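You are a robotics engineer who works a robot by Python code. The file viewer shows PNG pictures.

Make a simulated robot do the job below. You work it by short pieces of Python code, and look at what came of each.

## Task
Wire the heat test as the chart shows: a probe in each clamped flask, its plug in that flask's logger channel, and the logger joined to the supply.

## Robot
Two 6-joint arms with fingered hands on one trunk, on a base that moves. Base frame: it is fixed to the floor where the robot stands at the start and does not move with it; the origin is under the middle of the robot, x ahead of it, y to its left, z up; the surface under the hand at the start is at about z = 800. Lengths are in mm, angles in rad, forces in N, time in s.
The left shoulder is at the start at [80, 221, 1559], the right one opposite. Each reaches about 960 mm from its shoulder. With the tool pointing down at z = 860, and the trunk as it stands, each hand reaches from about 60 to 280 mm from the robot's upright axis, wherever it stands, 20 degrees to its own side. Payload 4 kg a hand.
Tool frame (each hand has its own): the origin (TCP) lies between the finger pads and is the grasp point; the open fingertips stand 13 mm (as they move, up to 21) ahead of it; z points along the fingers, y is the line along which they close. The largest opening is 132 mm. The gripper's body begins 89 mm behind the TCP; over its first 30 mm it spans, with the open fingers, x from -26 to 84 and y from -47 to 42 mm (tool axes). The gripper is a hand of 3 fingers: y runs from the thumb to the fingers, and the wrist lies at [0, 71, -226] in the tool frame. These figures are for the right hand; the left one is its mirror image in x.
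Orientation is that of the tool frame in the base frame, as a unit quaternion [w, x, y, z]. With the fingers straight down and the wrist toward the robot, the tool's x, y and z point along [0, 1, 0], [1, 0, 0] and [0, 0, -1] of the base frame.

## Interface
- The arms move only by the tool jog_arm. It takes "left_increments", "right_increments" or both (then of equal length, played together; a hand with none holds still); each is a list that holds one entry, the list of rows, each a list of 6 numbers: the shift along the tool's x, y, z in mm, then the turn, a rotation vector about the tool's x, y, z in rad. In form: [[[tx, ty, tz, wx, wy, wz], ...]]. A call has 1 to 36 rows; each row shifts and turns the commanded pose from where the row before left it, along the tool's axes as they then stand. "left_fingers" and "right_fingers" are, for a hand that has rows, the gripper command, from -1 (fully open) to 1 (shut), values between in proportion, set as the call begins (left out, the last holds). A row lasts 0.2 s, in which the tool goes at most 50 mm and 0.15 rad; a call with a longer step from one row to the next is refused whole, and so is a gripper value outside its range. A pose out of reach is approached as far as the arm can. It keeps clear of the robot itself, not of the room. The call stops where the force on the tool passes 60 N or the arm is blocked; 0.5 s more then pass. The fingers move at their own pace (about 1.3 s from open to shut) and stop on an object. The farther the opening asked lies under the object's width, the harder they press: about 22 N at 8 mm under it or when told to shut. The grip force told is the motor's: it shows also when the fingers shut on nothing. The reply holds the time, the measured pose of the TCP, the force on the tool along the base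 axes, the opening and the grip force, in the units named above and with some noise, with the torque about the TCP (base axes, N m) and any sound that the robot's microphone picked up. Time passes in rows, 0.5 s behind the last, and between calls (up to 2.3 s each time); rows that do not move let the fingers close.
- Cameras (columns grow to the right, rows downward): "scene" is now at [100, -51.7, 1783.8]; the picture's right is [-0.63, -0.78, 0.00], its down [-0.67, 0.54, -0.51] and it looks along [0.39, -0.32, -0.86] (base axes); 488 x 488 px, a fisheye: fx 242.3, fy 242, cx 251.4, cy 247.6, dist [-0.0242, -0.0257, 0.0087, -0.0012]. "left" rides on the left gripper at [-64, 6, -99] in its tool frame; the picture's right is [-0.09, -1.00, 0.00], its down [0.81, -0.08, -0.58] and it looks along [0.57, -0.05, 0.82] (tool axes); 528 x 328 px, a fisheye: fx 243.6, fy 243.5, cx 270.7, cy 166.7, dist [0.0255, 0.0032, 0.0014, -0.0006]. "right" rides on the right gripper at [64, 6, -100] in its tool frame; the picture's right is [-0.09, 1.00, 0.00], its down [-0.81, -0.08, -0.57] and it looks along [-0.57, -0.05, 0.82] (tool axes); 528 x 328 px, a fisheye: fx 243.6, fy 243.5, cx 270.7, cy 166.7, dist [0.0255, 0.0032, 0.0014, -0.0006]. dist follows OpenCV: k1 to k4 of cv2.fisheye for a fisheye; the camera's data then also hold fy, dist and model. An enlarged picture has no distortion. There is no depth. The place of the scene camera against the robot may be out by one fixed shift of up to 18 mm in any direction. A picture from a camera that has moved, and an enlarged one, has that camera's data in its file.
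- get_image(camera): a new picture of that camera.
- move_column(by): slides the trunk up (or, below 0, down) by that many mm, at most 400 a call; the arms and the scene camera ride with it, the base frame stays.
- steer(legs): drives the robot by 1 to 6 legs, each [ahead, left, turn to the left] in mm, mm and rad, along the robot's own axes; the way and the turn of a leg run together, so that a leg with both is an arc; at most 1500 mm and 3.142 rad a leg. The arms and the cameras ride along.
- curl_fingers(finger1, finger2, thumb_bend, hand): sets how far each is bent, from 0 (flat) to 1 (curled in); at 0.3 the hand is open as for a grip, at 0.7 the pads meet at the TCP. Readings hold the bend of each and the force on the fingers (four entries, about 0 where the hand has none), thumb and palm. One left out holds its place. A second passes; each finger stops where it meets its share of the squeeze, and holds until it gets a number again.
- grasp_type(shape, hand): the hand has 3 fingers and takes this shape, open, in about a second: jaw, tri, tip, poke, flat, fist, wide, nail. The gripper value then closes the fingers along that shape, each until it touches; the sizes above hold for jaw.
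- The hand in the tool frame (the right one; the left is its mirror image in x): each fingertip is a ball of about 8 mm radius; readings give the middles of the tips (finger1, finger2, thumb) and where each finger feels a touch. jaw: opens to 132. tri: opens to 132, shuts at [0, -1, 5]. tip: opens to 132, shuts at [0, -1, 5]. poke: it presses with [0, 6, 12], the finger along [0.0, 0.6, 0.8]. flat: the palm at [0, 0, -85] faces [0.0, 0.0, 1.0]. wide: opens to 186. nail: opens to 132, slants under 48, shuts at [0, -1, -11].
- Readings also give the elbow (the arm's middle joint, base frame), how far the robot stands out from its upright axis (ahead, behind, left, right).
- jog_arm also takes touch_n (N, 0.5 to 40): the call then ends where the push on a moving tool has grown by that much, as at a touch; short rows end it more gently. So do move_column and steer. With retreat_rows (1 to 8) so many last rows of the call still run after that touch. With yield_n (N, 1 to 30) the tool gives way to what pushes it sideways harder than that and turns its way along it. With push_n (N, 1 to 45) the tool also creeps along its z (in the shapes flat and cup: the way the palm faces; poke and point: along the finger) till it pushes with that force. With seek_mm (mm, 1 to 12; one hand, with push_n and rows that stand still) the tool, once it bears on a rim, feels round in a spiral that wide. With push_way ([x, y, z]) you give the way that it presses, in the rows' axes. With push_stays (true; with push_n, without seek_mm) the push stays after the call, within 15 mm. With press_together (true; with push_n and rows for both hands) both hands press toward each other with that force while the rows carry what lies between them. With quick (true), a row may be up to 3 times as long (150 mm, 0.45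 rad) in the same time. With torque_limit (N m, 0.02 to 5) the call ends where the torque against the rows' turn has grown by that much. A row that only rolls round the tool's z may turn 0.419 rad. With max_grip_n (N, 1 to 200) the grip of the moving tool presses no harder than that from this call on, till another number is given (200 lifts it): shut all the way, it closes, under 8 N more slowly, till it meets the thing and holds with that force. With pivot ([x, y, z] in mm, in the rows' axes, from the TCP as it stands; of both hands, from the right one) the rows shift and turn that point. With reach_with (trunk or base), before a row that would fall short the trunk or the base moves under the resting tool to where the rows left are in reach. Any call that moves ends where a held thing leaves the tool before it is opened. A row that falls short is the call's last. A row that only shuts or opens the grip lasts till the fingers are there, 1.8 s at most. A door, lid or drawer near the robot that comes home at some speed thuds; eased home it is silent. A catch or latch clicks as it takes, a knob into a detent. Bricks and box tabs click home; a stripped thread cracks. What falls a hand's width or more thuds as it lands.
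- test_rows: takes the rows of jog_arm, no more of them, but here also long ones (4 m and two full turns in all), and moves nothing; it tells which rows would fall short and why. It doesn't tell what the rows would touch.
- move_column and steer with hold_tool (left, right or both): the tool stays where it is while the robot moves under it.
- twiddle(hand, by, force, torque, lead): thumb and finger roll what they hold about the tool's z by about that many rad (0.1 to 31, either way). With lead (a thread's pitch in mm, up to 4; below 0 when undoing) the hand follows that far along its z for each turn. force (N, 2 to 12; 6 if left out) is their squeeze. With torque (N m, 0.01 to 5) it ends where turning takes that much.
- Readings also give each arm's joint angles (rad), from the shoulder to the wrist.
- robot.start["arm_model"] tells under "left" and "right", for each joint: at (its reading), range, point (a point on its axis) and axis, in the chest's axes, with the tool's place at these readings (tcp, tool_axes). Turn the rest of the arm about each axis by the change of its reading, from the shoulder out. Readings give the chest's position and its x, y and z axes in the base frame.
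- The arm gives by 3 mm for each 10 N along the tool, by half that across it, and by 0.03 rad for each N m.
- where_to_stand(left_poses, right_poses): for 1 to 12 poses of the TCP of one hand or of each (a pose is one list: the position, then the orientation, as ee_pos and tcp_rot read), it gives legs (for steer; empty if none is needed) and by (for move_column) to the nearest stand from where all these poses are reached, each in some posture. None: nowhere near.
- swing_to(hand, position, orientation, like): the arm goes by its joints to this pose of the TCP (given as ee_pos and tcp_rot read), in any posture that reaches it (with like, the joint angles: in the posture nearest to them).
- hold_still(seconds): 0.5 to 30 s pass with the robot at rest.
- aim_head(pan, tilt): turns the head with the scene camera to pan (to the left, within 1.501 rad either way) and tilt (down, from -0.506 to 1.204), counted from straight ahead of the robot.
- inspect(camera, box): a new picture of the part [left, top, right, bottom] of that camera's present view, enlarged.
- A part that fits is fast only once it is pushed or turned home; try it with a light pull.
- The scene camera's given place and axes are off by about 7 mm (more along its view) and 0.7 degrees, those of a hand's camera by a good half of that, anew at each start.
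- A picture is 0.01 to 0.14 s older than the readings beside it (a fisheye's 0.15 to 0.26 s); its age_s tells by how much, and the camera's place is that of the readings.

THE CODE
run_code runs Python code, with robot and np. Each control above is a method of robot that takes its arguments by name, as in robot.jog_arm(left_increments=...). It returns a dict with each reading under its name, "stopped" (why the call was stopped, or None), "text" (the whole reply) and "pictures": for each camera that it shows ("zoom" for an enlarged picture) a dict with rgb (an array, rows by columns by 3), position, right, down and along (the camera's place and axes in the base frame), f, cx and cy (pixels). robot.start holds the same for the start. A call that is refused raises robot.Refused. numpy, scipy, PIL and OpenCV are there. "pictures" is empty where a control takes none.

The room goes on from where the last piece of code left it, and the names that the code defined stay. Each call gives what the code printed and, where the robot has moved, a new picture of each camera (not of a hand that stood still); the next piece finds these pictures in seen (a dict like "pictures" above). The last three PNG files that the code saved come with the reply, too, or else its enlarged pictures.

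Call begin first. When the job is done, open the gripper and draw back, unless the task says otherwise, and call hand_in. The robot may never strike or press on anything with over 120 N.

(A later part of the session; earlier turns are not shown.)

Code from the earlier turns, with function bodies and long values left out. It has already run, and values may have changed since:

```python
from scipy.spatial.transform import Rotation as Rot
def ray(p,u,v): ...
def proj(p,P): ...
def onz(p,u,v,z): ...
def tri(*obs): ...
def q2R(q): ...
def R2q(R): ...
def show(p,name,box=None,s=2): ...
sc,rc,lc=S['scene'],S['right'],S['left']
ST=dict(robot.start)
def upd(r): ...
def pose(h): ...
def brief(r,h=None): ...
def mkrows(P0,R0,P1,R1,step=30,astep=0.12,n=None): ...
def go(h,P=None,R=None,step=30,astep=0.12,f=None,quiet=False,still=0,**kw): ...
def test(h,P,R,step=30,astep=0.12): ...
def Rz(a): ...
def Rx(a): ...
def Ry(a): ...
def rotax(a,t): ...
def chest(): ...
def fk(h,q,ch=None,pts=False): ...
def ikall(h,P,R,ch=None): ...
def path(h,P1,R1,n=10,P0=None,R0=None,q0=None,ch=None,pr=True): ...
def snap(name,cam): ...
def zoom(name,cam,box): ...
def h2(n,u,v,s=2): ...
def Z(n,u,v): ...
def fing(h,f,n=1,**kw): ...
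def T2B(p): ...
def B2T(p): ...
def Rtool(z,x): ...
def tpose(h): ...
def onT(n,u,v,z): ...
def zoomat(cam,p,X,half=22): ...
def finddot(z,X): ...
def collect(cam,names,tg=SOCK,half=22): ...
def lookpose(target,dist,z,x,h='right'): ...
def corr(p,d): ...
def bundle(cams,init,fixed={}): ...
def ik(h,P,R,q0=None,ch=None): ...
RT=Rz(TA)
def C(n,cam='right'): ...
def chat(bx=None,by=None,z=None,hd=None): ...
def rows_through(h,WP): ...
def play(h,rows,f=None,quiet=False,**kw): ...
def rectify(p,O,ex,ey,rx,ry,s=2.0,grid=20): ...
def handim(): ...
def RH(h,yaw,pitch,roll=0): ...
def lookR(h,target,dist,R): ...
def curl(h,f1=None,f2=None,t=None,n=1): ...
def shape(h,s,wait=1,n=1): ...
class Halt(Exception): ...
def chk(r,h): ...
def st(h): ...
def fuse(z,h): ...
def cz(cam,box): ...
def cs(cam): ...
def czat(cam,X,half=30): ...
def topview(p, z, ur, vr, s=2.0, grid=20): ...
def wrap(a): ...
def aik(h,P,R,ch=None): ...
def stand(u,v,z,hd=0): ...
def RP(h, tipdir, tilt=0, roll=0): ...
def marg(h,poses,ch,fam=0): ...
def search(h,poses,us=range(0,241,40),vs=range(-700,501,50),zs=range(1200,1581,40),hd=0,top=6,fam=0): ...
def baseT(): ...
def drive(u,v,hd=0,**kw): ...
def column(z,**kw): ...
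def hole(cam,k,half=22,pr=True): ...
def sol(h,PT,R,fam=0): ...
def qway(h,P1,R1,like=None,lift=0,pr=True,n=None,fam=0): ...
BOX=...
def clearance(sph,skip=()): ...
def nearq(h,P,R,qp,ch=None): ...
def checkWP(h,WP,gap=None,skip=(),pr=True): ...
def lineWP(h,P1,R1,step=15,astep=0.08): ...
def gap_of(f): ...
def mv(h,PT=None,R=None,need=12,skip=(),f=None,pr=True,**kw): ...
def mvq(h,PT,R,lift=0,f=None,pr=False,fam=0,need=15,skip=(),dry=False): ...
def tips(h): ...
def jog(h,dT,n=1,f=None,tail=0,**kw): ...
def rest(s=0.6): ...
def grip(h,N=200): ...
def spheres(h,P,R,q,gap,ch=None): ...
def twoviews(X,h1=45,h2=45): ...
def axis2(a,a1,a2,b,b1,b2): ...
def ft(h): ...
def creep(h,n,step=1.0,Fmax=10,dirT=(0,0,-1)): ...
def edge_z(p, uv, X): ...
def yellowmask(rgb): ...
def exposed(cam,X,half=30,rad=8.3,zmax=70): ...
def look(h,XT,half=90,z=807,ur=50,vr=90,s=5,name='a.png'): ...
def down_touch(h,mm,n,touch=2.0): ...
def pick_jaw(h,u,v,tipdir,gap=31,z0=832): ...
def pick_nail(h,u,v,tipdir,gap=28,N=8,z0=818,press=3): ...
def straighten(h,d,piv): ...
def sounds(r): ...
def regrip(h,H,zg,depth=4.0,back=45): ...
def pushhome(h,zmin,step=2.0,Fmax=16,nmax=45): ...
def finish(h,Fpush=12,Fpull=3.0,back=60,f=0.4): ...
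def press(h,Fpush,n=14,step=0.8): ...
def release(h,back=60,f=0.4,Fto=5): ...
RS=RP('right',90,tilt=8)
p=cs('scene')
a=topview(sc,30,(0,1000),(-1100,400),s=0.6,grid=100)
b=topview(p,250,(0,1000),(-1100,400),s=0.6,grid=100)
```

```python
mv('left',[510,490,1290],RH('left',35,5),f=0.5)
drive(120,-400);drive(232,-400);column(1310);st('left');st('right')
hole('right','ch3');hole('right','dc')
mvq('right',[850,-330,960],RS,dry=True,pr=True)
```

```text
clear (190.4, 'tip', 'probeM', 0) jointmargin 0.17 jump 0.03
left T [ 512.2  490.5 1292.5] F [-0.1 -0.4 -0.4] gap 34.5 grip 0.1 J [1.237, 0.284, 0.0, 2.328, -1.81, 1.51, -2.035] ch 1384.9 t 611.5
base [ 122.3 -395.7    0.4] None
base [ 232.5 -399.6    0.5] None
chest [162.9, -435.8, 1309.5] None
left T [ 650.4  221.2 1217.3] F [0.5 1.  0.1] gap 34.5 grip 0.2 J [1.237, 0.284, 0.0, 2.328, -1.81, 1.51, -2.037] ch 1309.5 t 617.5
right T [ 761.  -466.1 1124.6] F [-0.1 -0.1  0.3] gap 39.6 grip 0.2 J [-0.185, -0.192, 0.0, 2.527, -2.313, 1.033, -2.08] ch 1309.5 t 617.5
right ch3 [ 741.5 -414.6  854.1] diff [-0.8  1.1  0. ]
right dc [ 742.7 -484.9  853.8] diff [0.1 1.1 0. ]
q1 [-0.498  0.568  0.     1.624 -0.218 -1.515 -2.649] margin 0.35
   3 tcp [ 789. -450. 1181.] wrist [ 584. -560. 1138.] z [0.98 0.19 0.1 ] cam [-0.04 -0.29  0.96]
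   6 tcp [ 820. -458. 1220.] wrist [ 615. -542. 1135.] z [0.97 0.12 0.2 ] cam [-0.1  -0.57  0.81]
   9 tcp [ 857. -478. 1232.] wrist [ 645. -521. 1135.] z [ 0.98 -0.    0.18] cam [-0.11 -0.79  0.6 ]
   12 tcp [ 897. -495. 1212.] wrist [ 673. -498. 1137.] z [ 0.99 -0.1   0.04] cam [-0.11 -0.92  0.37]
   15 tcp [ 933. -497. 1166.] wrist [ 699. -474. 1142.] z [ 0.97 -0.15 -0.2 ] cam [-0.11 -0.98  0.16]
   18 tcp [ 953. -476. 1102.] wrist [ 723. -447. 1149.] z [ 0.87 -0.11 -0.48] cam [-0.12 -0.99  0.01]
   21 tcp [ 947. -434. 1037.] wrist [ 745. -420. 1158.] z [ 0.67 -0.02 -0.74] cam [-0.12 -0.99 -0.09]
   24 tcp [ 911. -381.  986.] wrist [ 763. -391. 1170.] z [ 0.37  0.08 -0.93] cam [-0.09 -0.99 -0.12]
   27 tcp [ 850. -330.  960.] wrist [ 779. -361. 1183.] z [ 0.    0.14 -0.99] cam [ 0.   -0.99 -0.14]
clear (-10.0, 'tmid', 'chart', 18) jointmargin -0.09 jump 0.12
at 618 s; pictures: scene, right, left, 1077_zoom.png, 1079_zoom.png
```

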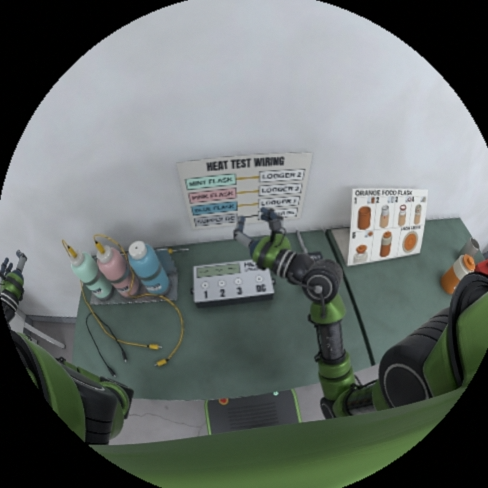

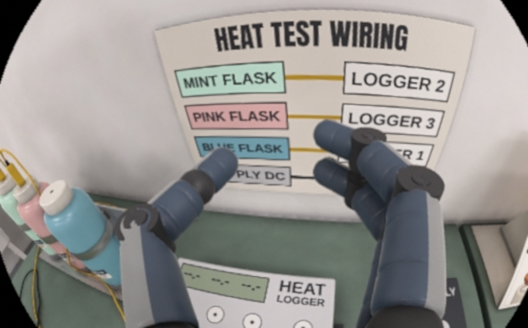

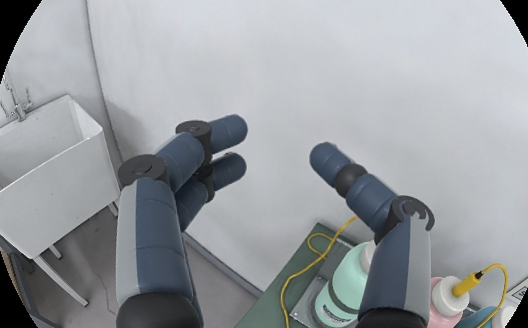

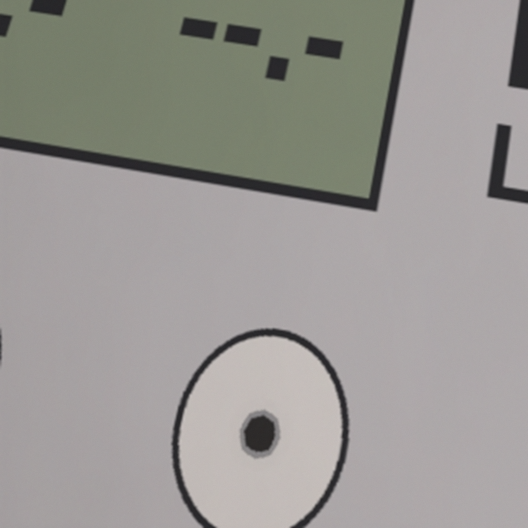

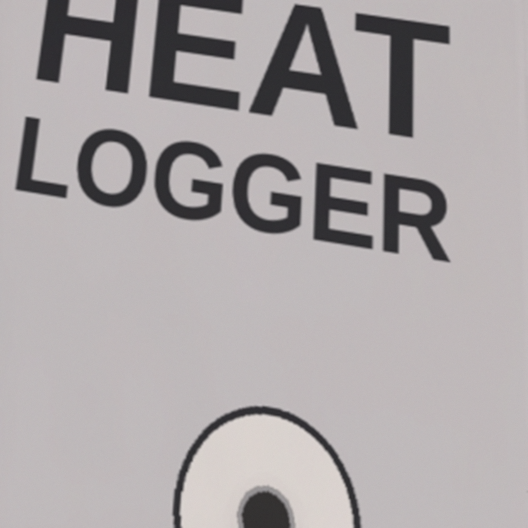

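```python
def mvq(h,PT,R,lift=0,f=None,pr=False,fam=0,need=25,skip=(),dry=False):
    WP=qway(h,T2B(PT),R,lift=lift,pr=pr,fam=fam);gp=ST[h+'_finger_gap'] if f is None else max(gap_of(f),ST[h+'_finger_gap'])
    c,m,j=checkWP(h,WP,gp,skip);mg=aik(h,T2B(PT),R)[fam][1]
    if dry:return c,mg
    if c<need or mg<0.03:raise Halt(f'clearance {c} margin {mg}')
    r=play(h,rows_through(h,WP),f=f,quiet=True);chk(r,h);st(h);return r
mvq('right',[720,-380,920],RS,pr=True)
mv('right',[860,-260,930],RS,f=-0.6)
rest();p=look('right',[900,-200,807.5],100,z=807.5,ur=80,vr=90)
```

```text
q1 [-0.547  0.199  0.     2.077 -0.249 -1.606 -2.631] margin 0.37
   4 tcp [ 775. -454. 1201.] wrist [ 571. -558. 1140.] z [0.97 0.18 0.16] cam [-0.08 -0.38  0.92]
   8 tcp [ 795. -480. 1239.] wrist [ 589. -538. 1138.] z [0.97 0.04 0.23] cam [-0.13 -0.72  0.68]
   12 tcp [ 825. -513. 1222.] wrist [ 605. -516. 1137.] z [ 0.99 -0.11  0.09] cam [-0.13 -0.92  0.37]
   16 tcp [ 853. -522. 1155.] wrist [ 619. -492. 1137.] z [ 0.96 -0.15 -0.22] cam [-0.13 -0.99  0.1 ]
   20 tcp [ 853. -492. 1061.] wrist [ 631. -467. 1138.] z [ 0.8  -0.07 -0.59] cam [-0.14 -0.99 -0.07]
   24 tcp [ 808. -435.  973.] wrist [ 641. -440. 1140.] z [ 0.46  0.07 -0.88] cam [-0.11 -0.98 -0.14]
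   28 tcp [ 720. -380.  920.] wrist [ 649. -411. 1143.] z [ 0.    0.14 -0.99] cam [ 0.   -0.99 -0.14]
clear (50.4, 'tip', 'logger', 27) jointmargin -0.09 jump 4.18
right T [ 721.8 -379.9  918. ] F [0.4 0.3 1. ] gap 39.6 grip 0.0 J [-0.557, 0.19, 0.0, 2.089, -0.258, -1.607, -2.625] ch 1310.0 t 623.9
clear (23.7, 'tkn', 'chart', 12) jointmargin 0.38 jump 0.06
right T [ 857.7 -259.   934.6] F [0.2 0.  0.1] gap 104.3 grip 0.0 J [-0.607, 0.635, 0.0, 1.424, -0.293, -1.407, -2.524] ch 1310.0 t 625.9
at 627 s; pictures: scene, right, a.png
```

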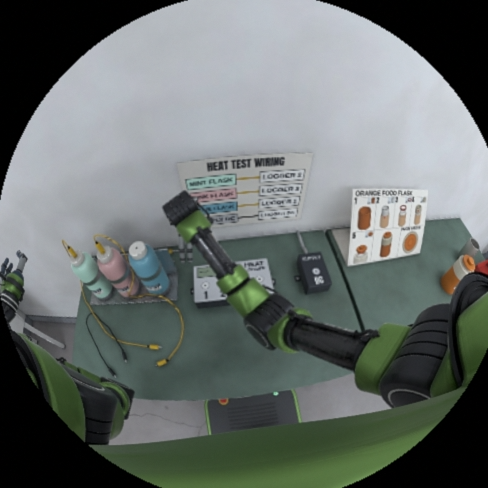

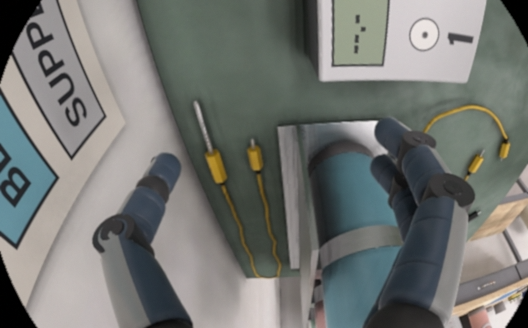

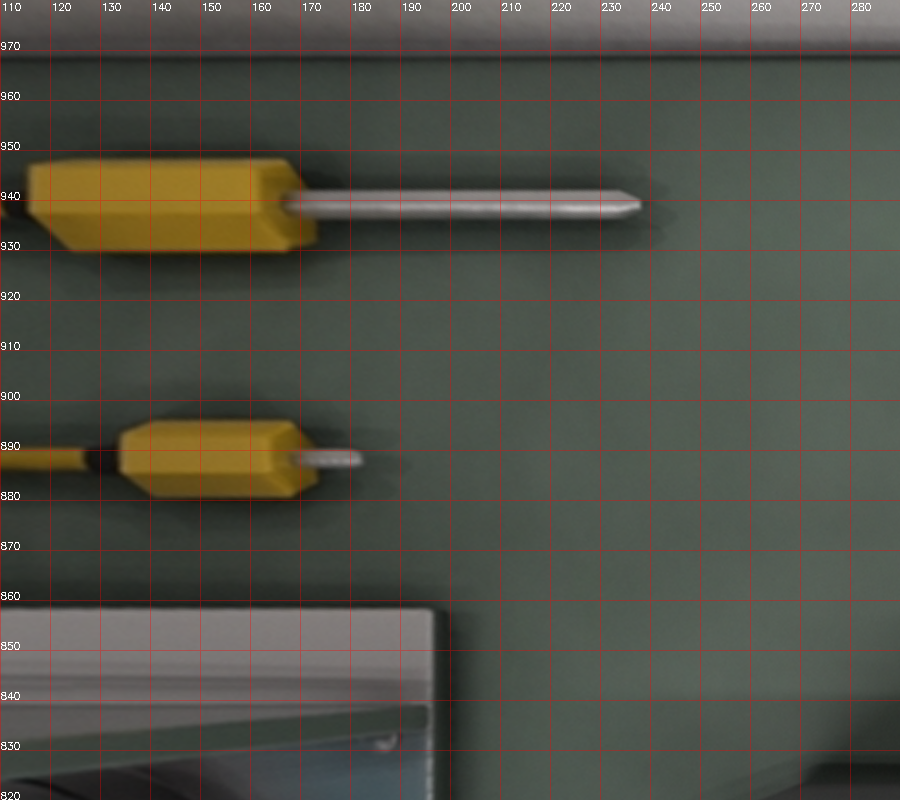

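```python
BOX['wall']=([971,-3000,0],[1100,3000,3000]);BOX['chart']=([965,-690,875],[972,-265,1140]);BOX['back']=([834,-196,800],[840,190,948]);BOX['plate']=([722,-197,800],[859,191,806])
fing('right',-1,n=2)
mv('right',[878,-235,880],RS,need=3,step=15)
mv('right',[878.5,-225,840],RS,need=3,step=10,touch_n=4);rest();print(tips('right'))
b=cz('right',[100,100,280,250]);show(b,'a.png',s=1)
```

```text
clear (8.2, 'tkn', 'wall', 4) jointmargin 0.49 jump 0.07
right T [ 877.2 -235.4  880.4] F [-0.9  0.1  0. ] gap 131.6 grip 0.2 J [-0.621, 0.674, 0.0, 1.197, -0.316, -1.232, -2.454] ch 1310.5 t 629.6
clear (7.7, 'tkn', 'wall', 2) jointmargin 0.56 jump 0.08
right T [ 877.3 -222.3  840.2] F [-0.7 -0.5  0. ] gap 131.6 grip 0.1 J [-0.634, 0.677, 0.0, 1.073, -0.335, -1.115, -2.396] ch 1310.5 t 631.7
[[ 803.203 -234.154  833.502]
 [ 803.866 -209.442  837.277]
 [ 953.135 -222.22   835.67 ]]
at 632 s; pictures: scene, right, a.png
```

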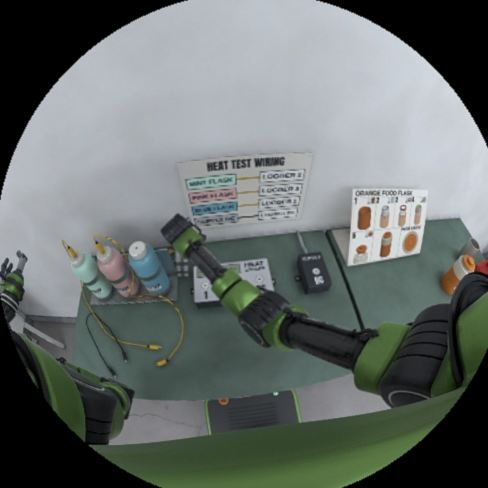

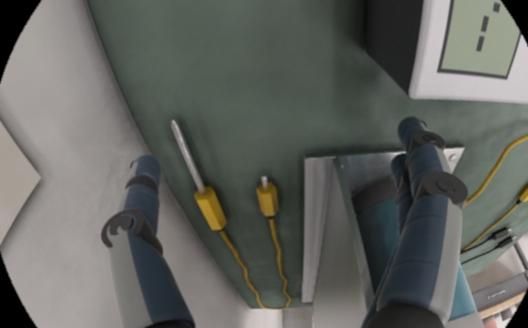

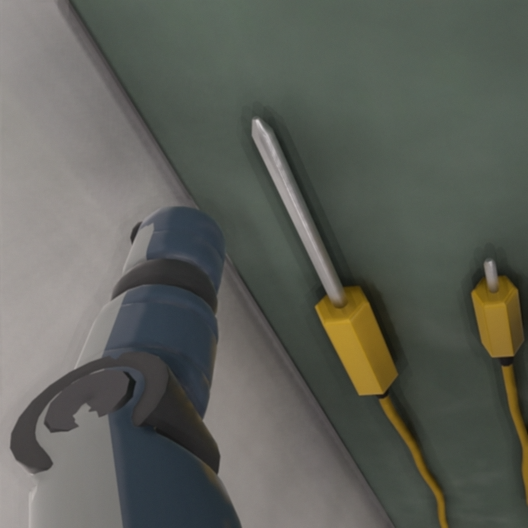

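```python
jog('right',[0.7,-1,0],1)
down_touch('right',28,14,2.0);print(tips('right'),ST['right_finger forces'])
r=jog('right',[0,0,1],1)
for f in(-0.75,-0.5,-0.25,0.0,0.15):
    r=fing('right',f,n=1,max_grip_n=8);print(f,r['right_finger_gap'],r['right_finger forces'],B2T(r['right_ft_force']).round(1))
rest();print(tips('right'))
p=look('right',[900,-200,807.5],120,z=807.5,ur=80,vr=90)
```

```text
touch right T [ 879.3 -224.4  814.2] F [-0.1  0.6  1.6] gap 131.6 grip 0.1 J [-0.63, 0.682, 0.0, 0.986, -0.346, -1.04, -2.37] ch 1310.5 t 636.6
[[ 804.276 -234.6    808.137]
 [ 805.837 -211.433  811.406]
 [ 955.104 -224.192  809.555]] [1.4, 0.0, 0.0, 0.1, 0.0, 0.0]
-0.75 114.5 [1.3, 0.1, 0.0, 0.1, 0.0, 0.0] [1.4 0.2 1.1]
-0.5 98.4 [3.0, 0.1, 0.0, 0.0, 0.0, 0.0] [1.  0.5 3.3]
-0.25 81.8 [3.8, 0.1, 0.0, 0.0, 0.0, 0.0] [1.  0.4 3.5]
0.0 65.9 [4.4, 0.0, 0.1, 0.0, 0.1, 0.0] [-0.8 -0.5  3.9]
0.15 56.3 [3.6, 0.1, 0.0, 0.0, 0.0, 0.0] [-1.2 -0.5  4. ]
[[ 841.632 -236.97   811.05 ]
 [ 843.128 -213.537  813.916]
 [ 916.033 -225.134  813.081]]
at 645 s; pictures: scene, right, a.png
```

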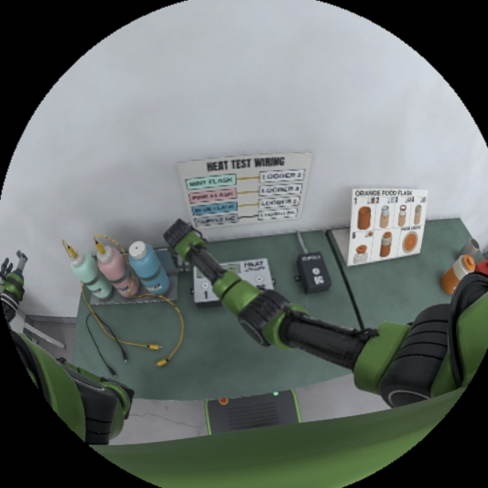

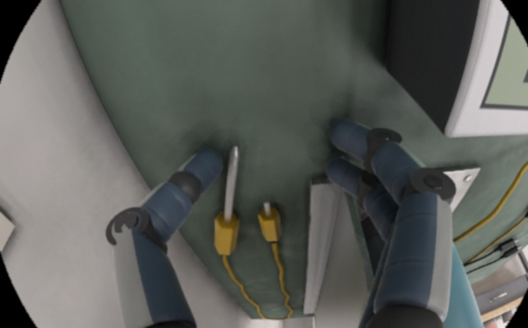

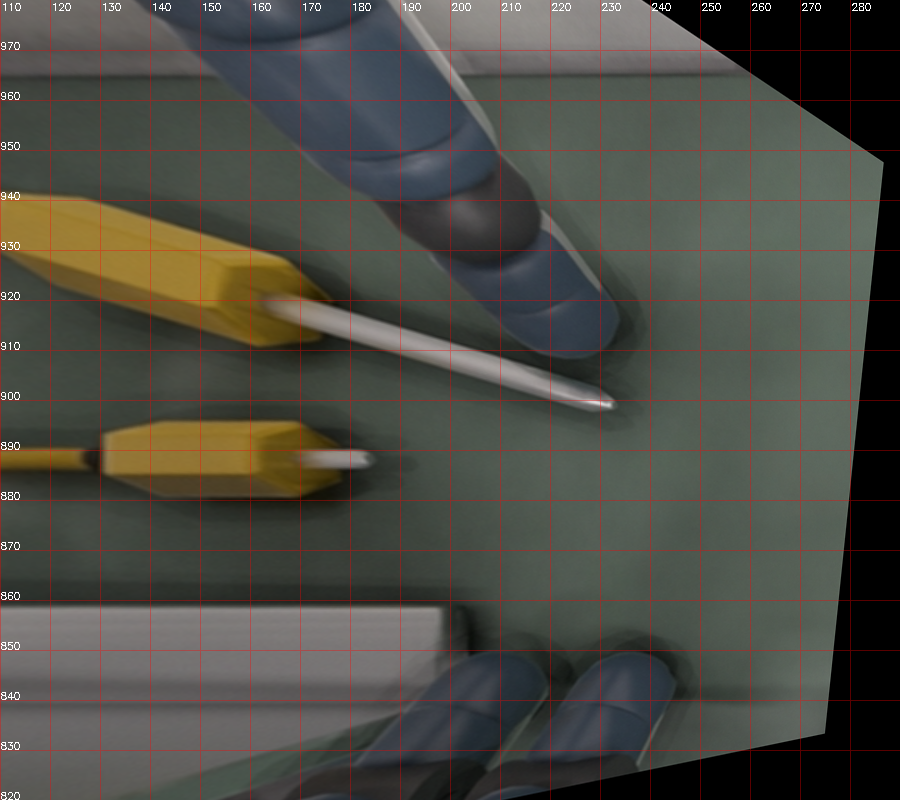

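```python
for yaw,tilt,roll,P in[(78,5,0,[904.5,-214,815]),(73,5,0,[904.5,-214,815]),(85,5,0,[904.5,-214,815]),(78,8,0,[904.5,-214,815]),(73,8,0,[903.5,-217,815])]:
    R=RP('right',yaw,tilt,roll);q=aik('right',T2B(P),R)[0]
    print(yaw,tilt,roll,round(q[1],2),[(round(c),a,b) for c,a,b in clearance(spheres('right',T2B(P),R,q[0],20),skip=[('tip','table'),('fmid','table'),('tmid','table')])[:6]])
```

```text
78 5 0 0.26 [(0, 'wrist', 'blue'), (7, 'tkn', 'wall'), (9, 'fkn', 'back'), (13, 'wrist', 'bluecap'), (14, 'fmid', 'plate'), (16, 'fpr', 'back')]
73 5 0 0.19 [(-5, 'wrist', 'blue'), (8, 'wrist', 'bluecap'), (8, 'tkn', 'wall'), (11, 'fkn', 'back'), (13, 'fkn', 'back'), (15, 'fmid', 'plate')]
85 5 0 0.32 [(6, 'tkn', 'wall'), (8, 'wrist', 'blue'), (8, 'fkn', 'back'), (13, 'fmid', 'plate'), (15, 'fpr', 'back'), (16, 'tpr', 'wall')]
78 8 0 0.36 [(7, 'tkn', 'wall'), (8, 'wrist', 'blue'), (9, 'fkn', 'back'), (15, 'fmid', 'plate'), (16, 'fpr', 'back'), (18, 'fkn', 'back')]
73 8 0 0.36 [(5, 'wrist', 'blue'), (9, 'fkn', 'back'), (10, 'tkn', 'wall'), (15, 'fmid', 'plate'), (16, 'fpr', 'back'), (16, 'fkn', 'back')]
at 645 s; pictures: none, as the robot has not moved
```

```python
SK=[('tip','table'),('fmid','table'),('tmid','table')]
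R=RP('right',86,7)
jog('right',[0,0,14],2)
fing('right',0.68)
mv('right',[903,-218,828],R,need=3,step=8,skip=SK,touch_n=4);rest();print(tips('right'))
down_touch('right',18,9,2.0);print(tips('right'),ST['right_finger forces'])
r=grip('right',8);print(r.get('right_touch'),tips('right'))
b=cz('right',[190,100,350,260]);show(b,'a.png',s=1)
```

```text
clear (5.7, 'fkn', 'back', 0) jointmargin 0.48 jump 0.13
right T [ 903.3 -218.5  828.4] F [ 0.4  1.1 -0.3] gap 21.2 grip 0.1 J [-0.63, 0.792, 0.0, 0.833, -0.414, -1.035, -2.286] ch 1310.5 t 648.9
[[ 883.959 -228.774  820.711]
 [ 884.801 -204.671  825.455]
 [ 922.829 -220.307  824.804]]
touch right T [ 902.9 -217.7  816.5] F [-0.9 -1.   1.3] gap 21.3 grip 0.1 J [-0.63, 0.798, 0.0, 0.787, -0.424, -1.0, -2.267] ch 1310.5 t 651.5
[[ 884.057 -227.988  810.596]
 [ 884.413 -203.623  813.455]
 [ 922.44  -219.259  812.804]] [0.5, 0.1, 0.0, 0.1, 0.0, 0.0]
gap 0.1 grip 7.4 [[12.1, 4.4, 4.1], [-11.6, 5.3, 3.6], [1.0, -3.9, 2.2]] [0.1, 0.0, 0.1, 0.0, 0.0, 0.1] F [-0.11, 0.08, 0.27]
None [[ 897.163 -229.676  811.078]
 [ 897.86  -206.202  814.436]
 [ 906.18  -219.473  814.288]]
at 654 s; pictures: scene, right, a.png
```

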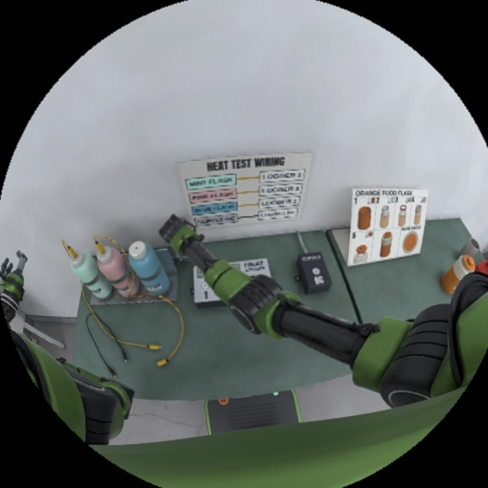

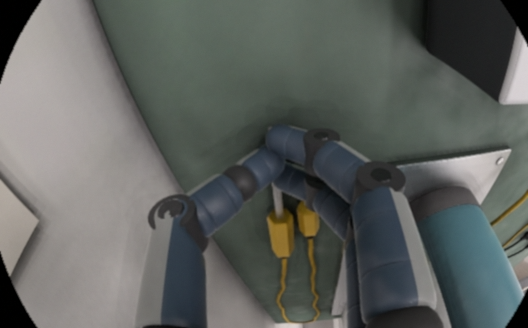

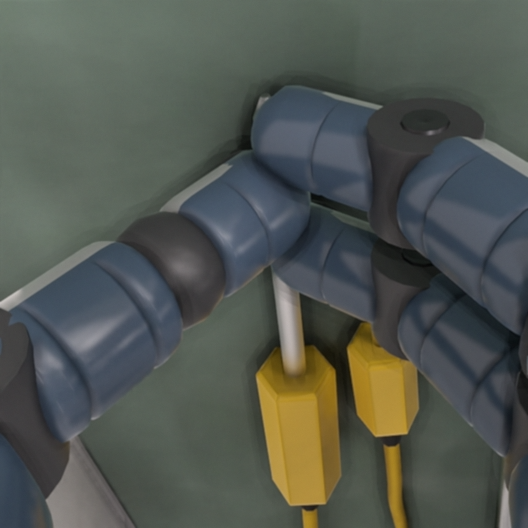

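```python
r=fing('right',0.8,n=2);print(r['right_fingertips'])
jog('right',[0,0,6],2);rest()
p=look('right',[900,-200,807.5],100,z=807.5,ur=50,vr=90)
R=RP('right',93,4);P=[903,-219,822];q=aik('right',T2B(P),R)[0]
print(round(q[1],2),[(round(c),a,b) for c,a,b in clearance(spheres('right',T2B([903,-219,815]),R,q[0],12),skip=SK)[:6]])
P0,R0=pose('right');print([(round(c),a,b) for c,a,b in clearance(spheres('right',P0,R0,ST['right_joint angles'],12),skip=SK)[:6]])
```

```text
[[11.7, 15.2, 5.2], [-12.3, 15.3, 4.8], [0.2, -14.7, 3.7]]
0.43 [(8, 'tkn', 'wall'), (12, 'fkn', 'back'), (16, 'fmid', 'plate'), (17, 'tpr', 'wall'), (18, 'fpr', 'back'), (20, 'palm', 'wall')]
[(8, 'tkn', 'wall'), (11, 'fkn', 'back'), (18, 'tpr', 'wall'), (18, 'fpr', 'back'), (20, 'palm', 'wall'), (20, 'wrist', 'blue')]
at 656 s; pictures: scene, right, a.png
```

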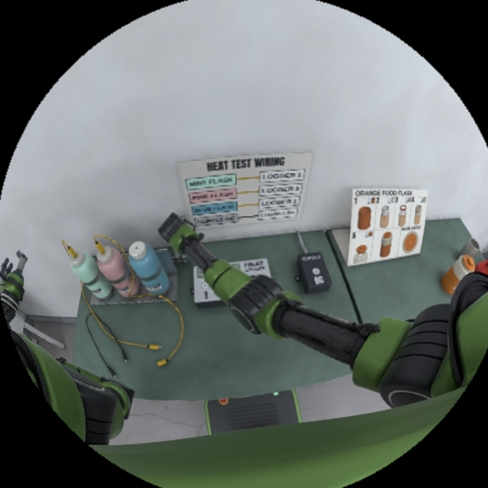

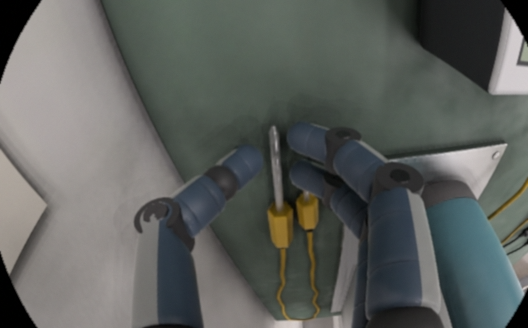

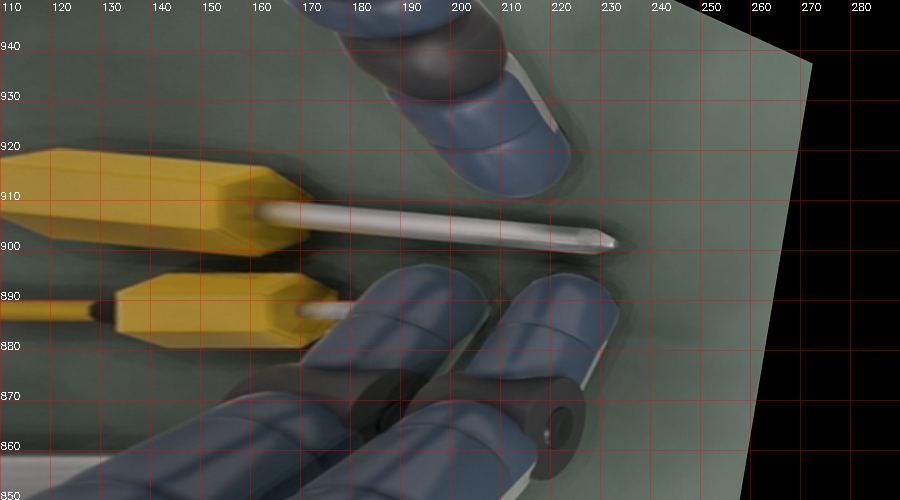

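```python
for yaw,tilt in[(93,2),(93,0),(90,2),(90,0),(96,0)]:
    R=RP('right',yaw,tilt);q=aik('right',T2B([903,-217,815]),R)[0]
    print(yaw,tilt,round(q[1],2),[(round(c),a,b) for c,a,b in clearance(spheres('right',T2B([903,-217,815]),R,q[0],12),skip=SK) if b in('blue','bluecap','back')][:4])
P0,R0=pose('right');W=fk('right',ST['right_joint angles'],pts=True)[2][4]
a=czat('scene',W+T2B([0,50,0]),45);show(a,'a.png',s=1.3)
```

```text
93 2 0.34 [(9, 'wrist', 'blue'), (10, 'fkn', 'back'), (15, 'fpr', 'back'), (21, 'wrist', 'bluecap')]
93 0 0.28 [(2, 'wrist', 'blue'), (9, 'fkn', 'back'), (14, 'wrist', 'bluecap'), (14, 'fpr', 'back')]
90 2 0.31 [(6, 'wrist', 'blue'), (9, 'fkn', 'back'), (15, 'fpr', 'back'), (18, 'wrist', 'bluecap')]
90 0 0.25 [(-1, 'wrist', 'blue'), (8, 'fkn', 'back'), (11, 'wrist', 'bluecap'), (14, 'fpr', 'back')]
96 0 0.31 [(5, 'wrist', 'blue'), (10, 'fkn', 'back'), (15, 'fpr', 'back'), (17, 'wrist', 'bluecap')]
at 656 s; pictures: a.png
```

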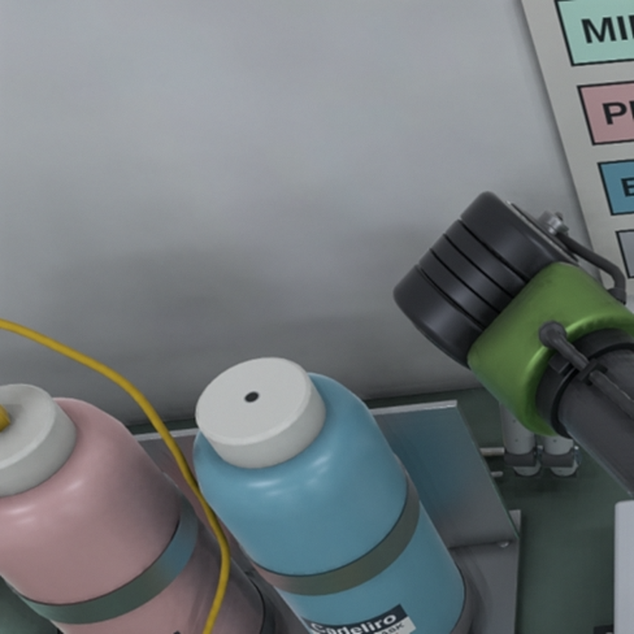

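```python
R=RP('right',92,1.0)
mv('right',[903,-216.5,824],R,need=0,step=5,astep=0.03,skip=SK,touch_n=4);rest()
down_touch('right',14,7,2.0);print(tips('right'),ST['right_finger forces'])
r=upd(robot.jog_arm(right_increments=[[[0.0]*6]*8],right_fingers=1.0,max_grip_n=5,push_n=4));st('right');print(r['right_fingertips'],r['right_finger forces'],r.get('right_touch'))
a=cz('right',[190,100,350,260]);show(a,'a.png',s=1)
```

```text
clear (8.0, 'tkn', 'wall', 0) jointmargin 0.34 jump 0.11
right T [ 901.9 -216.5  823.3] F [-0.4  0.4 -0.1] gap 12.9 grip 0.0 J [-0.653, 0.853, 0.0, 0.709, -0.452, -1.004, -2.372] ch 1310.5 t 657.9
touch right T [ 903.1 -214.8  815.7] F [-0.1  0.5  0.6] gap 13.9 grip 0.1 J [-0.653, 0.867, 0.0, 0.656, -0.464, -0.969, -2.349] ch 1310.5 t 660.4
[[ 888.283 -226.862  810.276]
 [ 887.447 -202.887  811.087]
 [ 918.712 -214.344  811.524]] [0.0, 0.0, 0.0, 0.1, 0.4, 0.0]
right T [ 902.8 -216.1  814.2] F [-1.4  0.4  4.6] gap 2.3 grip 4.8 J [-0.653, 0.866, 0.0, 0.654, -0.463, -0.967, -2.349] ch 1310.5 t 663.4
[[11.8, 9.3, 4.9], [-12.2, 6.8, 4.8], [0.3, -8.8, 2.5]] [5.4, 3.1, 0.0, 0.0, 4.2, 0.0] [[13.2, 4.5, 10.6], [-10.0, 1.8, 8.7], [0.8, -3.2, 5.4]]
at 663 s; pictures: scene, right, a.png
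```

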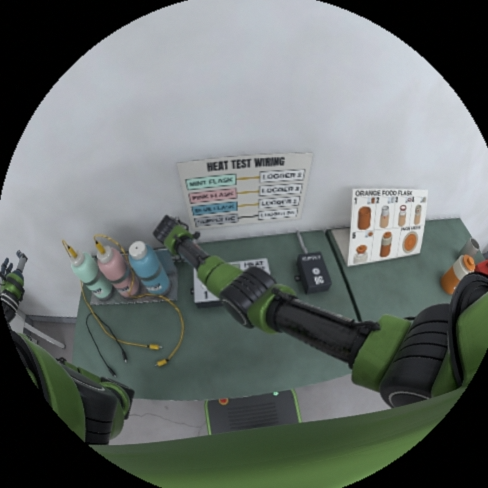

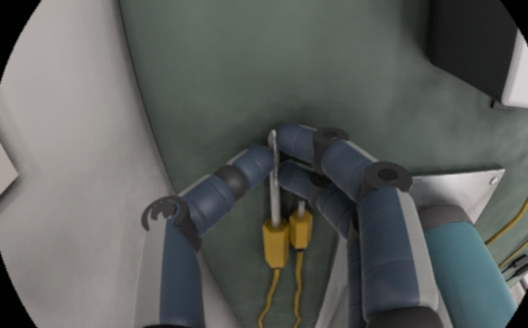

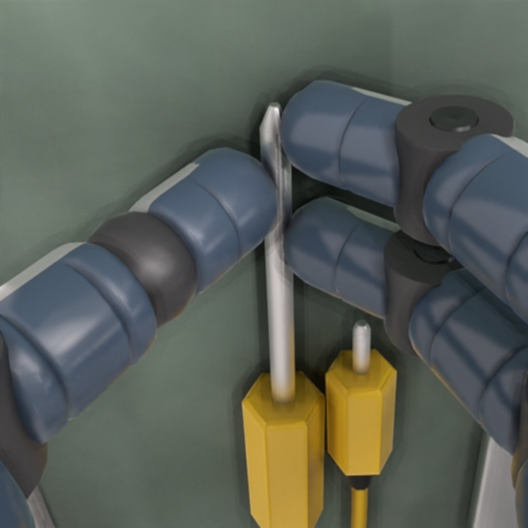

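```python
r=jog('right',[0,-30,0],6,push_n=2);st('right');print(r['right_finger forces'],r['stopped'])
a=cz('right',[190,100,350,260])
if r['right_finger_gap']>1 and r['right_finger forces'][4]>1:
    c=checkWP('right',lineWP('right',T2B([900,-420,815]),pose('right')[1]),skip=SK)
    r=jog('right',[-3,-120,0],20,push_n=2);st('right');print(r['right_finger forces'],r['stopped'])
b=cz('right',[190,100,350,290]);show(np.hstack([a['rgb'],b['rgb']]),'a.png',s=1)
```

```text
right T [ 903.4 -246.6  814.5] F [ 0.2 -0.1  2.2] gap 2.4 grip 4.8 J [-0.616, 0.77, 0.0, 0.836, -0.419, -1.026, -2.433] ch 1310.5 t 665.0
[3.8, 2.8, 0.0, 0.0, 4.4, 0.1] None
clear (10.3, 'tkn', 'wall', 0) jointmargin 0.22 jump 0.06
right T [ 901.  -366.2  814.5] F [-0.6  0.8  2.5] gap 1.5 grip 4.8 J [-0.445, 0.541, 0.0, 1.237, -0.281, -1.131, -2.681] ch 1310.5 t 669.6
[2.5, 2.2, 0.1, 0.1, 6.1, 0.1] None
at 670 s; pictures: scene, right, a.png
```

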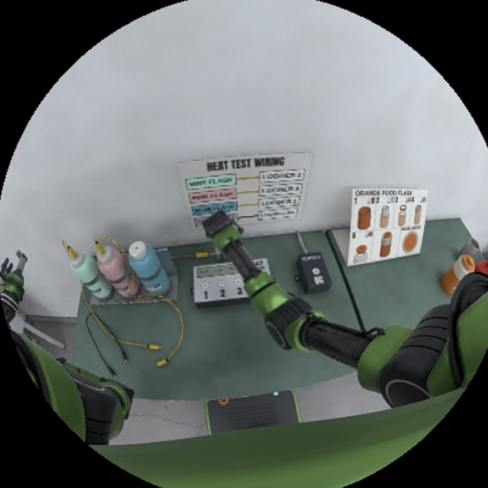

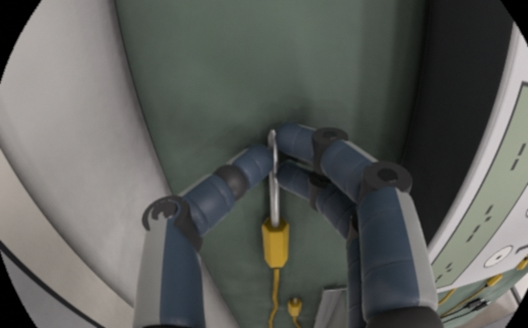

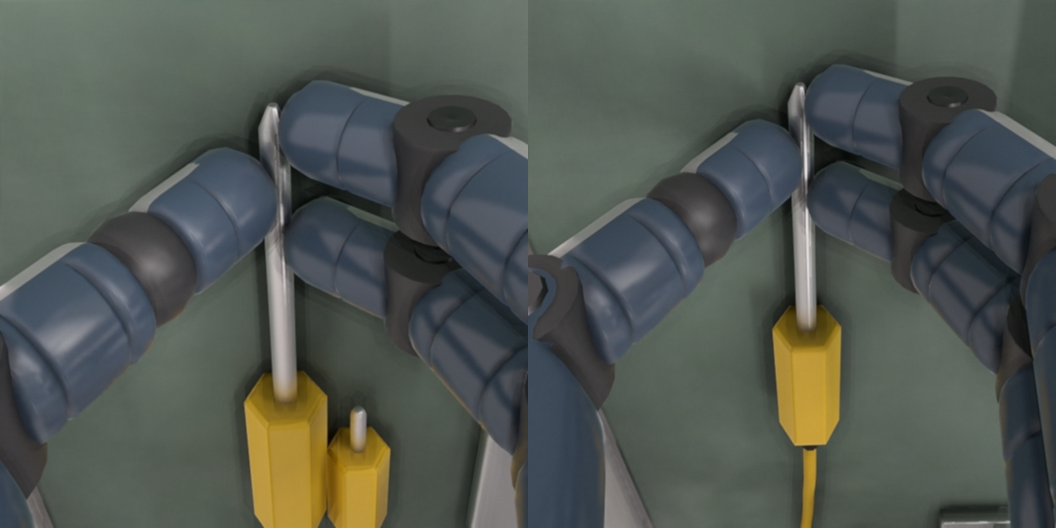

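```python
r=fing('right',0.7,n=2);jog('right',[0,0,25],4)
mv('right',[893,-310,862],RP('right',90),need=3,step=15,skip=SK,f=0.58);rest()
p=look('right',[895,-290,807.8],130,z=807.8,ur=60,vr=110,s=4.5)
```

```text
clear (2.6, 'tkn', 'chart', 0) jointmargin 0.33 jump 0.05
Traceback (most recent call last):
  File "code110", line 3, in <module>
    mv('right',[893,-310,862],RP('right',90),need=3,step=15,skip=SK,f=0.58);rest()
    ~~^^^^^^^^^^^^^^^^^^^^^^^^^^^^^^^^^^^^^^^^^^^^^^^^^^^^^^^^^^^^^^^^^^^^^
  File "code57", line 52, in mv
    if c<need or j>0.8:raise Halt(f'clearance {c} jump {j}')
                       ^^^^^^^^^^^^^^^^^^^^^^^^^^^^^^^^^^^^^
Halt: clearance 2.6 jump 0.04932923819896562
at 673 s; pictures: scene, right
```

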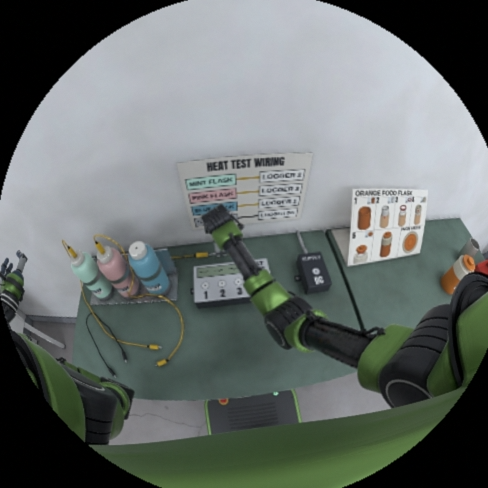

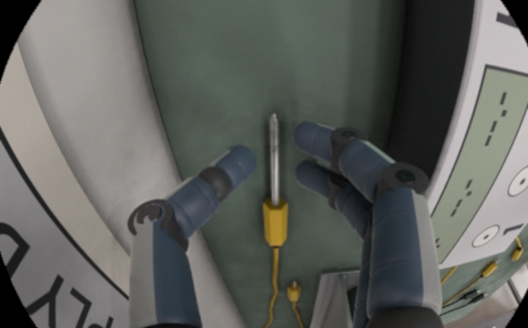

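```python
jog('right',[-8,0,0],2)
mv('right',[892,-320,845],RP('right',90),need=3,step=15,skip=SK,f=0.58);rest()
p=look('right',[895,-290,807.8],130,z=807.8,ur=60,vr=110,s=4.5)
```

```text
clear (9.5, 'tkn', 'chart', 0) jointmargin 0.33 jump 0.06
right T [ 892.6 -320.5  842.4] F [-0.6 -0.4  0.1] gap 28.0 grip 0.0 J [-0.532, 0.604, 0.0, 1.215, -0.361, -1.211, -2.588] ch 1310.5 t 674.6
at 675 s; pictures: scene, right, a.png
```

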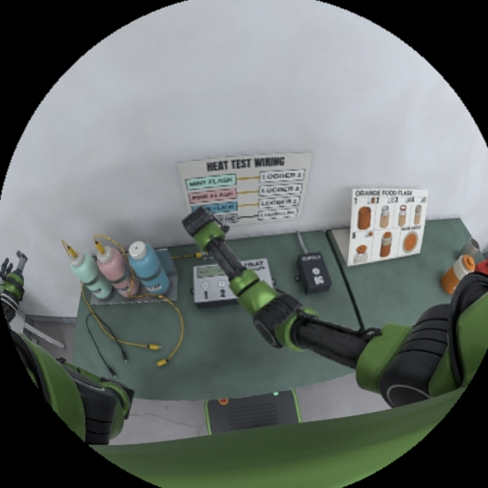

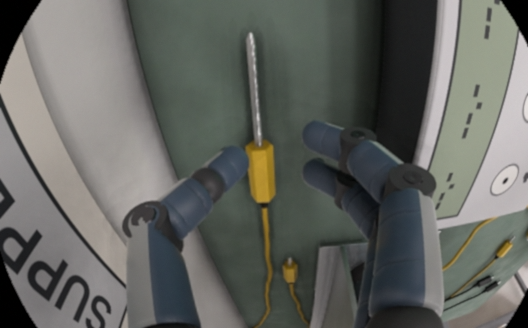

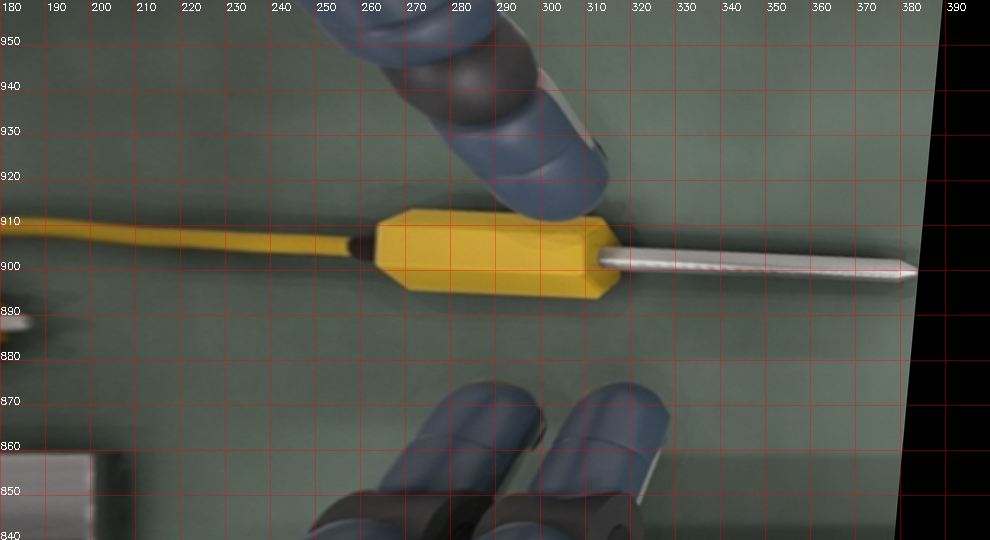

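```python
R=RP('right',88)
mv('right',[896,-332,821],R,need=3,step=8,skip=SK)
mv('right',[902,-330,820],R,need=0,step=3,skip=SK,touch_n=3)
mv('right',[902.5,-292,820],R,need=0,step=6,skip=SK,touch_n=3);rest()
down_touch('right',10,5,2.0)
r=upd(robot.jog_arm(right_increments=[[[0.0]*6]*8],right_fingers=1.0,max_grip_n=6,push_n=3));st('right');print(r['right_fingertips'],r['right_finger forces'],r.get('right_touch'))
r=jog('right',[-4,0,8],3);r=jog('right',[-14,0,12],3);rest(1.0);st('right');print(ST['right_finger forces'],ST.get('right_touch'))
a=cz('right',[190,60,350,260]);show(a,'a.png',s=1)
```

```text
clear (8.0, 'tkn', 'chart', 0) jointmargin 0.44 jump 0.06
right T [ 895.1 -331.3  822.6] F [0.  0.3 0.1] gap 28.0 grip 0.0 J [-0.517, 0.592, 0.0, 1.175, -0.38, -1.175, -2.538] ch 1310.5 t 676.5
clear (6.0, 'tkn', 'wall', 0) jointmargin 0.47 jump 0.08
right T [ 902.5 -329.4  817.8] F [-0.5  0.5  0.8] gap 28.0 grip 0.0 J [-0.513, 0.613, 0.0, 1.129, -0.382, -1.15, -2.531] ch 1310.5 t 677.5
clear (5.5, 'tkn', 'wall', 2) jointmargin 0.5 jump 0.08
right T [ 901.3 -293.2  819.9] F [0.2 0.3 0.1] gap 28.0 grip 0.1 J [-0.564, 0.679, 0.0, 1.019, -0.415, -1.127, -2.47] ch 1310.5 t 679.4
touch right T [ 902.6 -293.5  814.4] F [ 0.7  0.4 -0.9] gap 28.4 grip 0.1 J [-0.564, 0.681, 0.0, 0.998, -0.419, -1.11, -2.461] ch 1310.5 t 681.8
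right T [ 902.6 -293.4  814.3] F [0.2 0.4 5.2] gap 15.1 grip 5.7 J [-0.564, 0.682, 0.0, 0.995, -0.419, -1.108, -2.459] ch 1310.5 t 684.5
[[11.7, 13.8, 4.2], [-12.1, 13.4, 4.9], [-0.5, -15.8, 2.1]] [4.4, 4.6, 0.0, 0.0, 5.2, 0.0] [[11.5, 9.8, 9.5], [-12.3, 9.2, 10.1], [0.0, -9.9, 6.9]]
right T [ 884.8 -292.7  832.4] F [-0.7  0.2 -0.2] gap 14.3 grip 5.8 J [-0.581, 0.63, 0.0, 1.141, -0.412, -1.201, -2.484] ch 1310.5 t 687.6
[2.4, 2.3, 0.1, 0.0, 4.2, 0.1] [[12.2, 7.4, 7.4], [-11.0, 8.5, 6.6], [-0.6, -9.8, 6.7]]
at 688 s; pictures: scene, right, a.png
```

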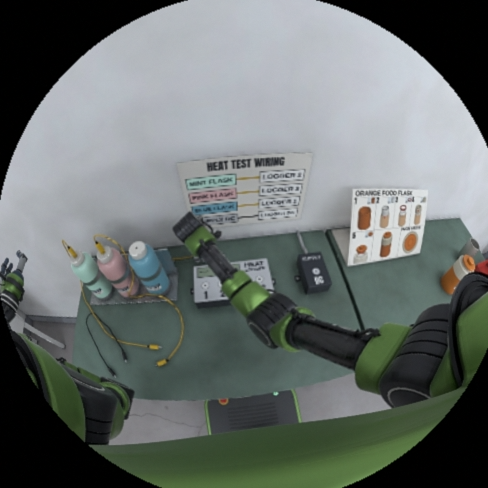

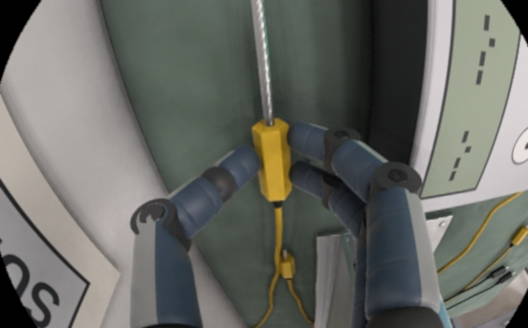

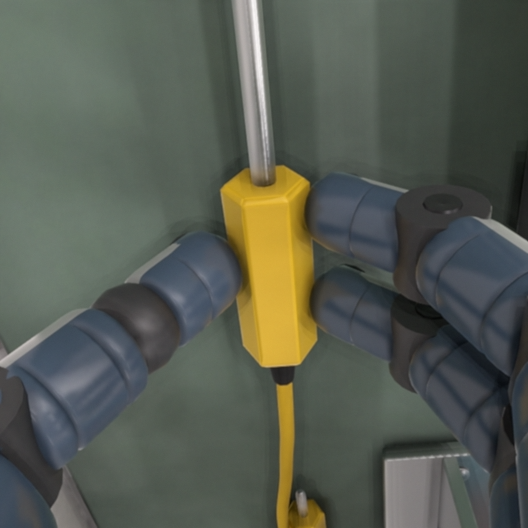

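```python
def simpath(h,WPs,ch=None,P0=None,R0=None,q=None,gap=15):
    if P0 is None:P0,R0=pose(h)
    q=np.array(ST[h+'_joint angles']) if q is None else q
    for PT,R in WPs:
        P=T2B(PT);rv=Rot.from_matrix(R0.T@R).as_rotvec();n=30;mm=9;jump=0;cl=(999,)
        for i in range(1,n+1):
            p=P0+(P-P0)*i/n;r=R0@Rot.from_rotvec(rv*i/n).as_matrix();q2,mg=nearq(h,p,r,q,ch);mm=min(mm,mg)
            if q2 is not None:jump=max(jump,np.abs(q2-q).max());q=q2
            if i%3==0:
                c=clearance(spheres(h,p,r,q,gap,ch))[0]
                if c[0]<cl[0]:cl=(round(c[0]),c[1],c[2])
        print(np.round(PT),q,'margin',round(float(mm),2),'jump',round(float(jump),2),cl);P0,R0=P,R
    return q
# RH('right',yaw,pitch,roll): roll +90 puts the camera to the right
print(RT.T@RH('right',0,90,90),RT.T@RP('right',90))
q=simpath('right',[([885,-320,1000],RH('right',0,70,90))])
ch=chat(z=1580)
for r3 in[(0,25,60),(10,25,50),(10,10,50),(20,20,40)]:
    print(r3);simpath('right',[([885,-330,1450],RH('right',r3[0]/2,45,80)),([885,-340,1730],RH('right',*r3)),([600,-420,1730],RH('right',*r3))],ch,T2B([885,-320,1270]),RH('right',0,70,90),q)
```

```text
[[ 0. -1.  0.]
 [-1. -0. -0.]
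 [ 0. -0. -1.]] [[-0. -1.  0.]
 [-1.  0.  0.]
 [ 0.  0. -1.]]
[ 885 -320 1000] [-0.602  0.549  0.     1.672 -0.538 -1.306 -2.648] margin 0.35 jump 0.03 (18, 'fmid', 'logger')
(0, 25, 60)
[ 885 -330 1450] [-0.643  0.597  0.     1.979 -0.584 -1.184 -2.961] margin 0.04 jump 0.01 (45, 'tkn', 'wall')
[ 885 -340 1730] [-0.61   1.069  0.     1.968  2.848  1.29  -0.445] margin -0.12 jump 3.15 (65, 'tip', 'wall')
[ 600 -420 1730] [-1.224  1.209  0.     2.63   2.219  1.828 -1.024] margin -0.06 jump 0.05 (97, 'tip', 'wall')
(10, 25, 50)
[ 885 -330 1450] [-0.608  0.581  0.     2.012 -0.454 -1.167 -3.031] margin -0.03 jump 0.02 (45, 'tkn', 'wall')
[ 885 -340 1730] [-0.492  1.078  0.     2.004  0.105 -1.389  2.511] margin -0.26 jump 3.16 (65, 'tip', 'wall')
[ 600 -420 1730] [-1.003  1.328  0.     2.686 -0.525 -2.239  2.12 ] margin -0.23 jump 0.07 (100, 'tip', 'wall')
(10, 10, 50)
[ 885 -330 1450] [-0.608  0.581  0.     2.012 -0.454 -1.167 -3.031] margin -0.03 jump 0.02 (45, 'tkn', 'wall')
[ 885 -340 1730] [-0.495  0.913  0.     2.097  0.135 -1.081  2.383] margin -0.28 jump 3.15 (65, 'tip', 'wall')
[ 600 -420 1730] [-1.028  1.124  0.     2.829 -0.411 -1.962  2.087] margin -0.26 jump 0.05 (99, 'tip', 'wall')
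(20, 20, 40)
[ 885 -330 1450] [-0.571  0.569  0.     2.038 -0.319 -1.155 -3.102] margin -0.1 jump 0.02 (45, 'tkn', 'wall')
[ 885 -340 1730] [-0.371  1.046  0.     2.022  0.494 -1.379  2.298] margin -0.25 jump 3.16 (66, 'tip', 'wall')
[ 600 -420 1730] [-0.642  1.353  0.     2.747  0.314 -2.374  2.59 ] margin -0.37 jump 0.05 (96, 'tip', 'wall')
at 688 s; pictures: none, as the robot has not moved
```

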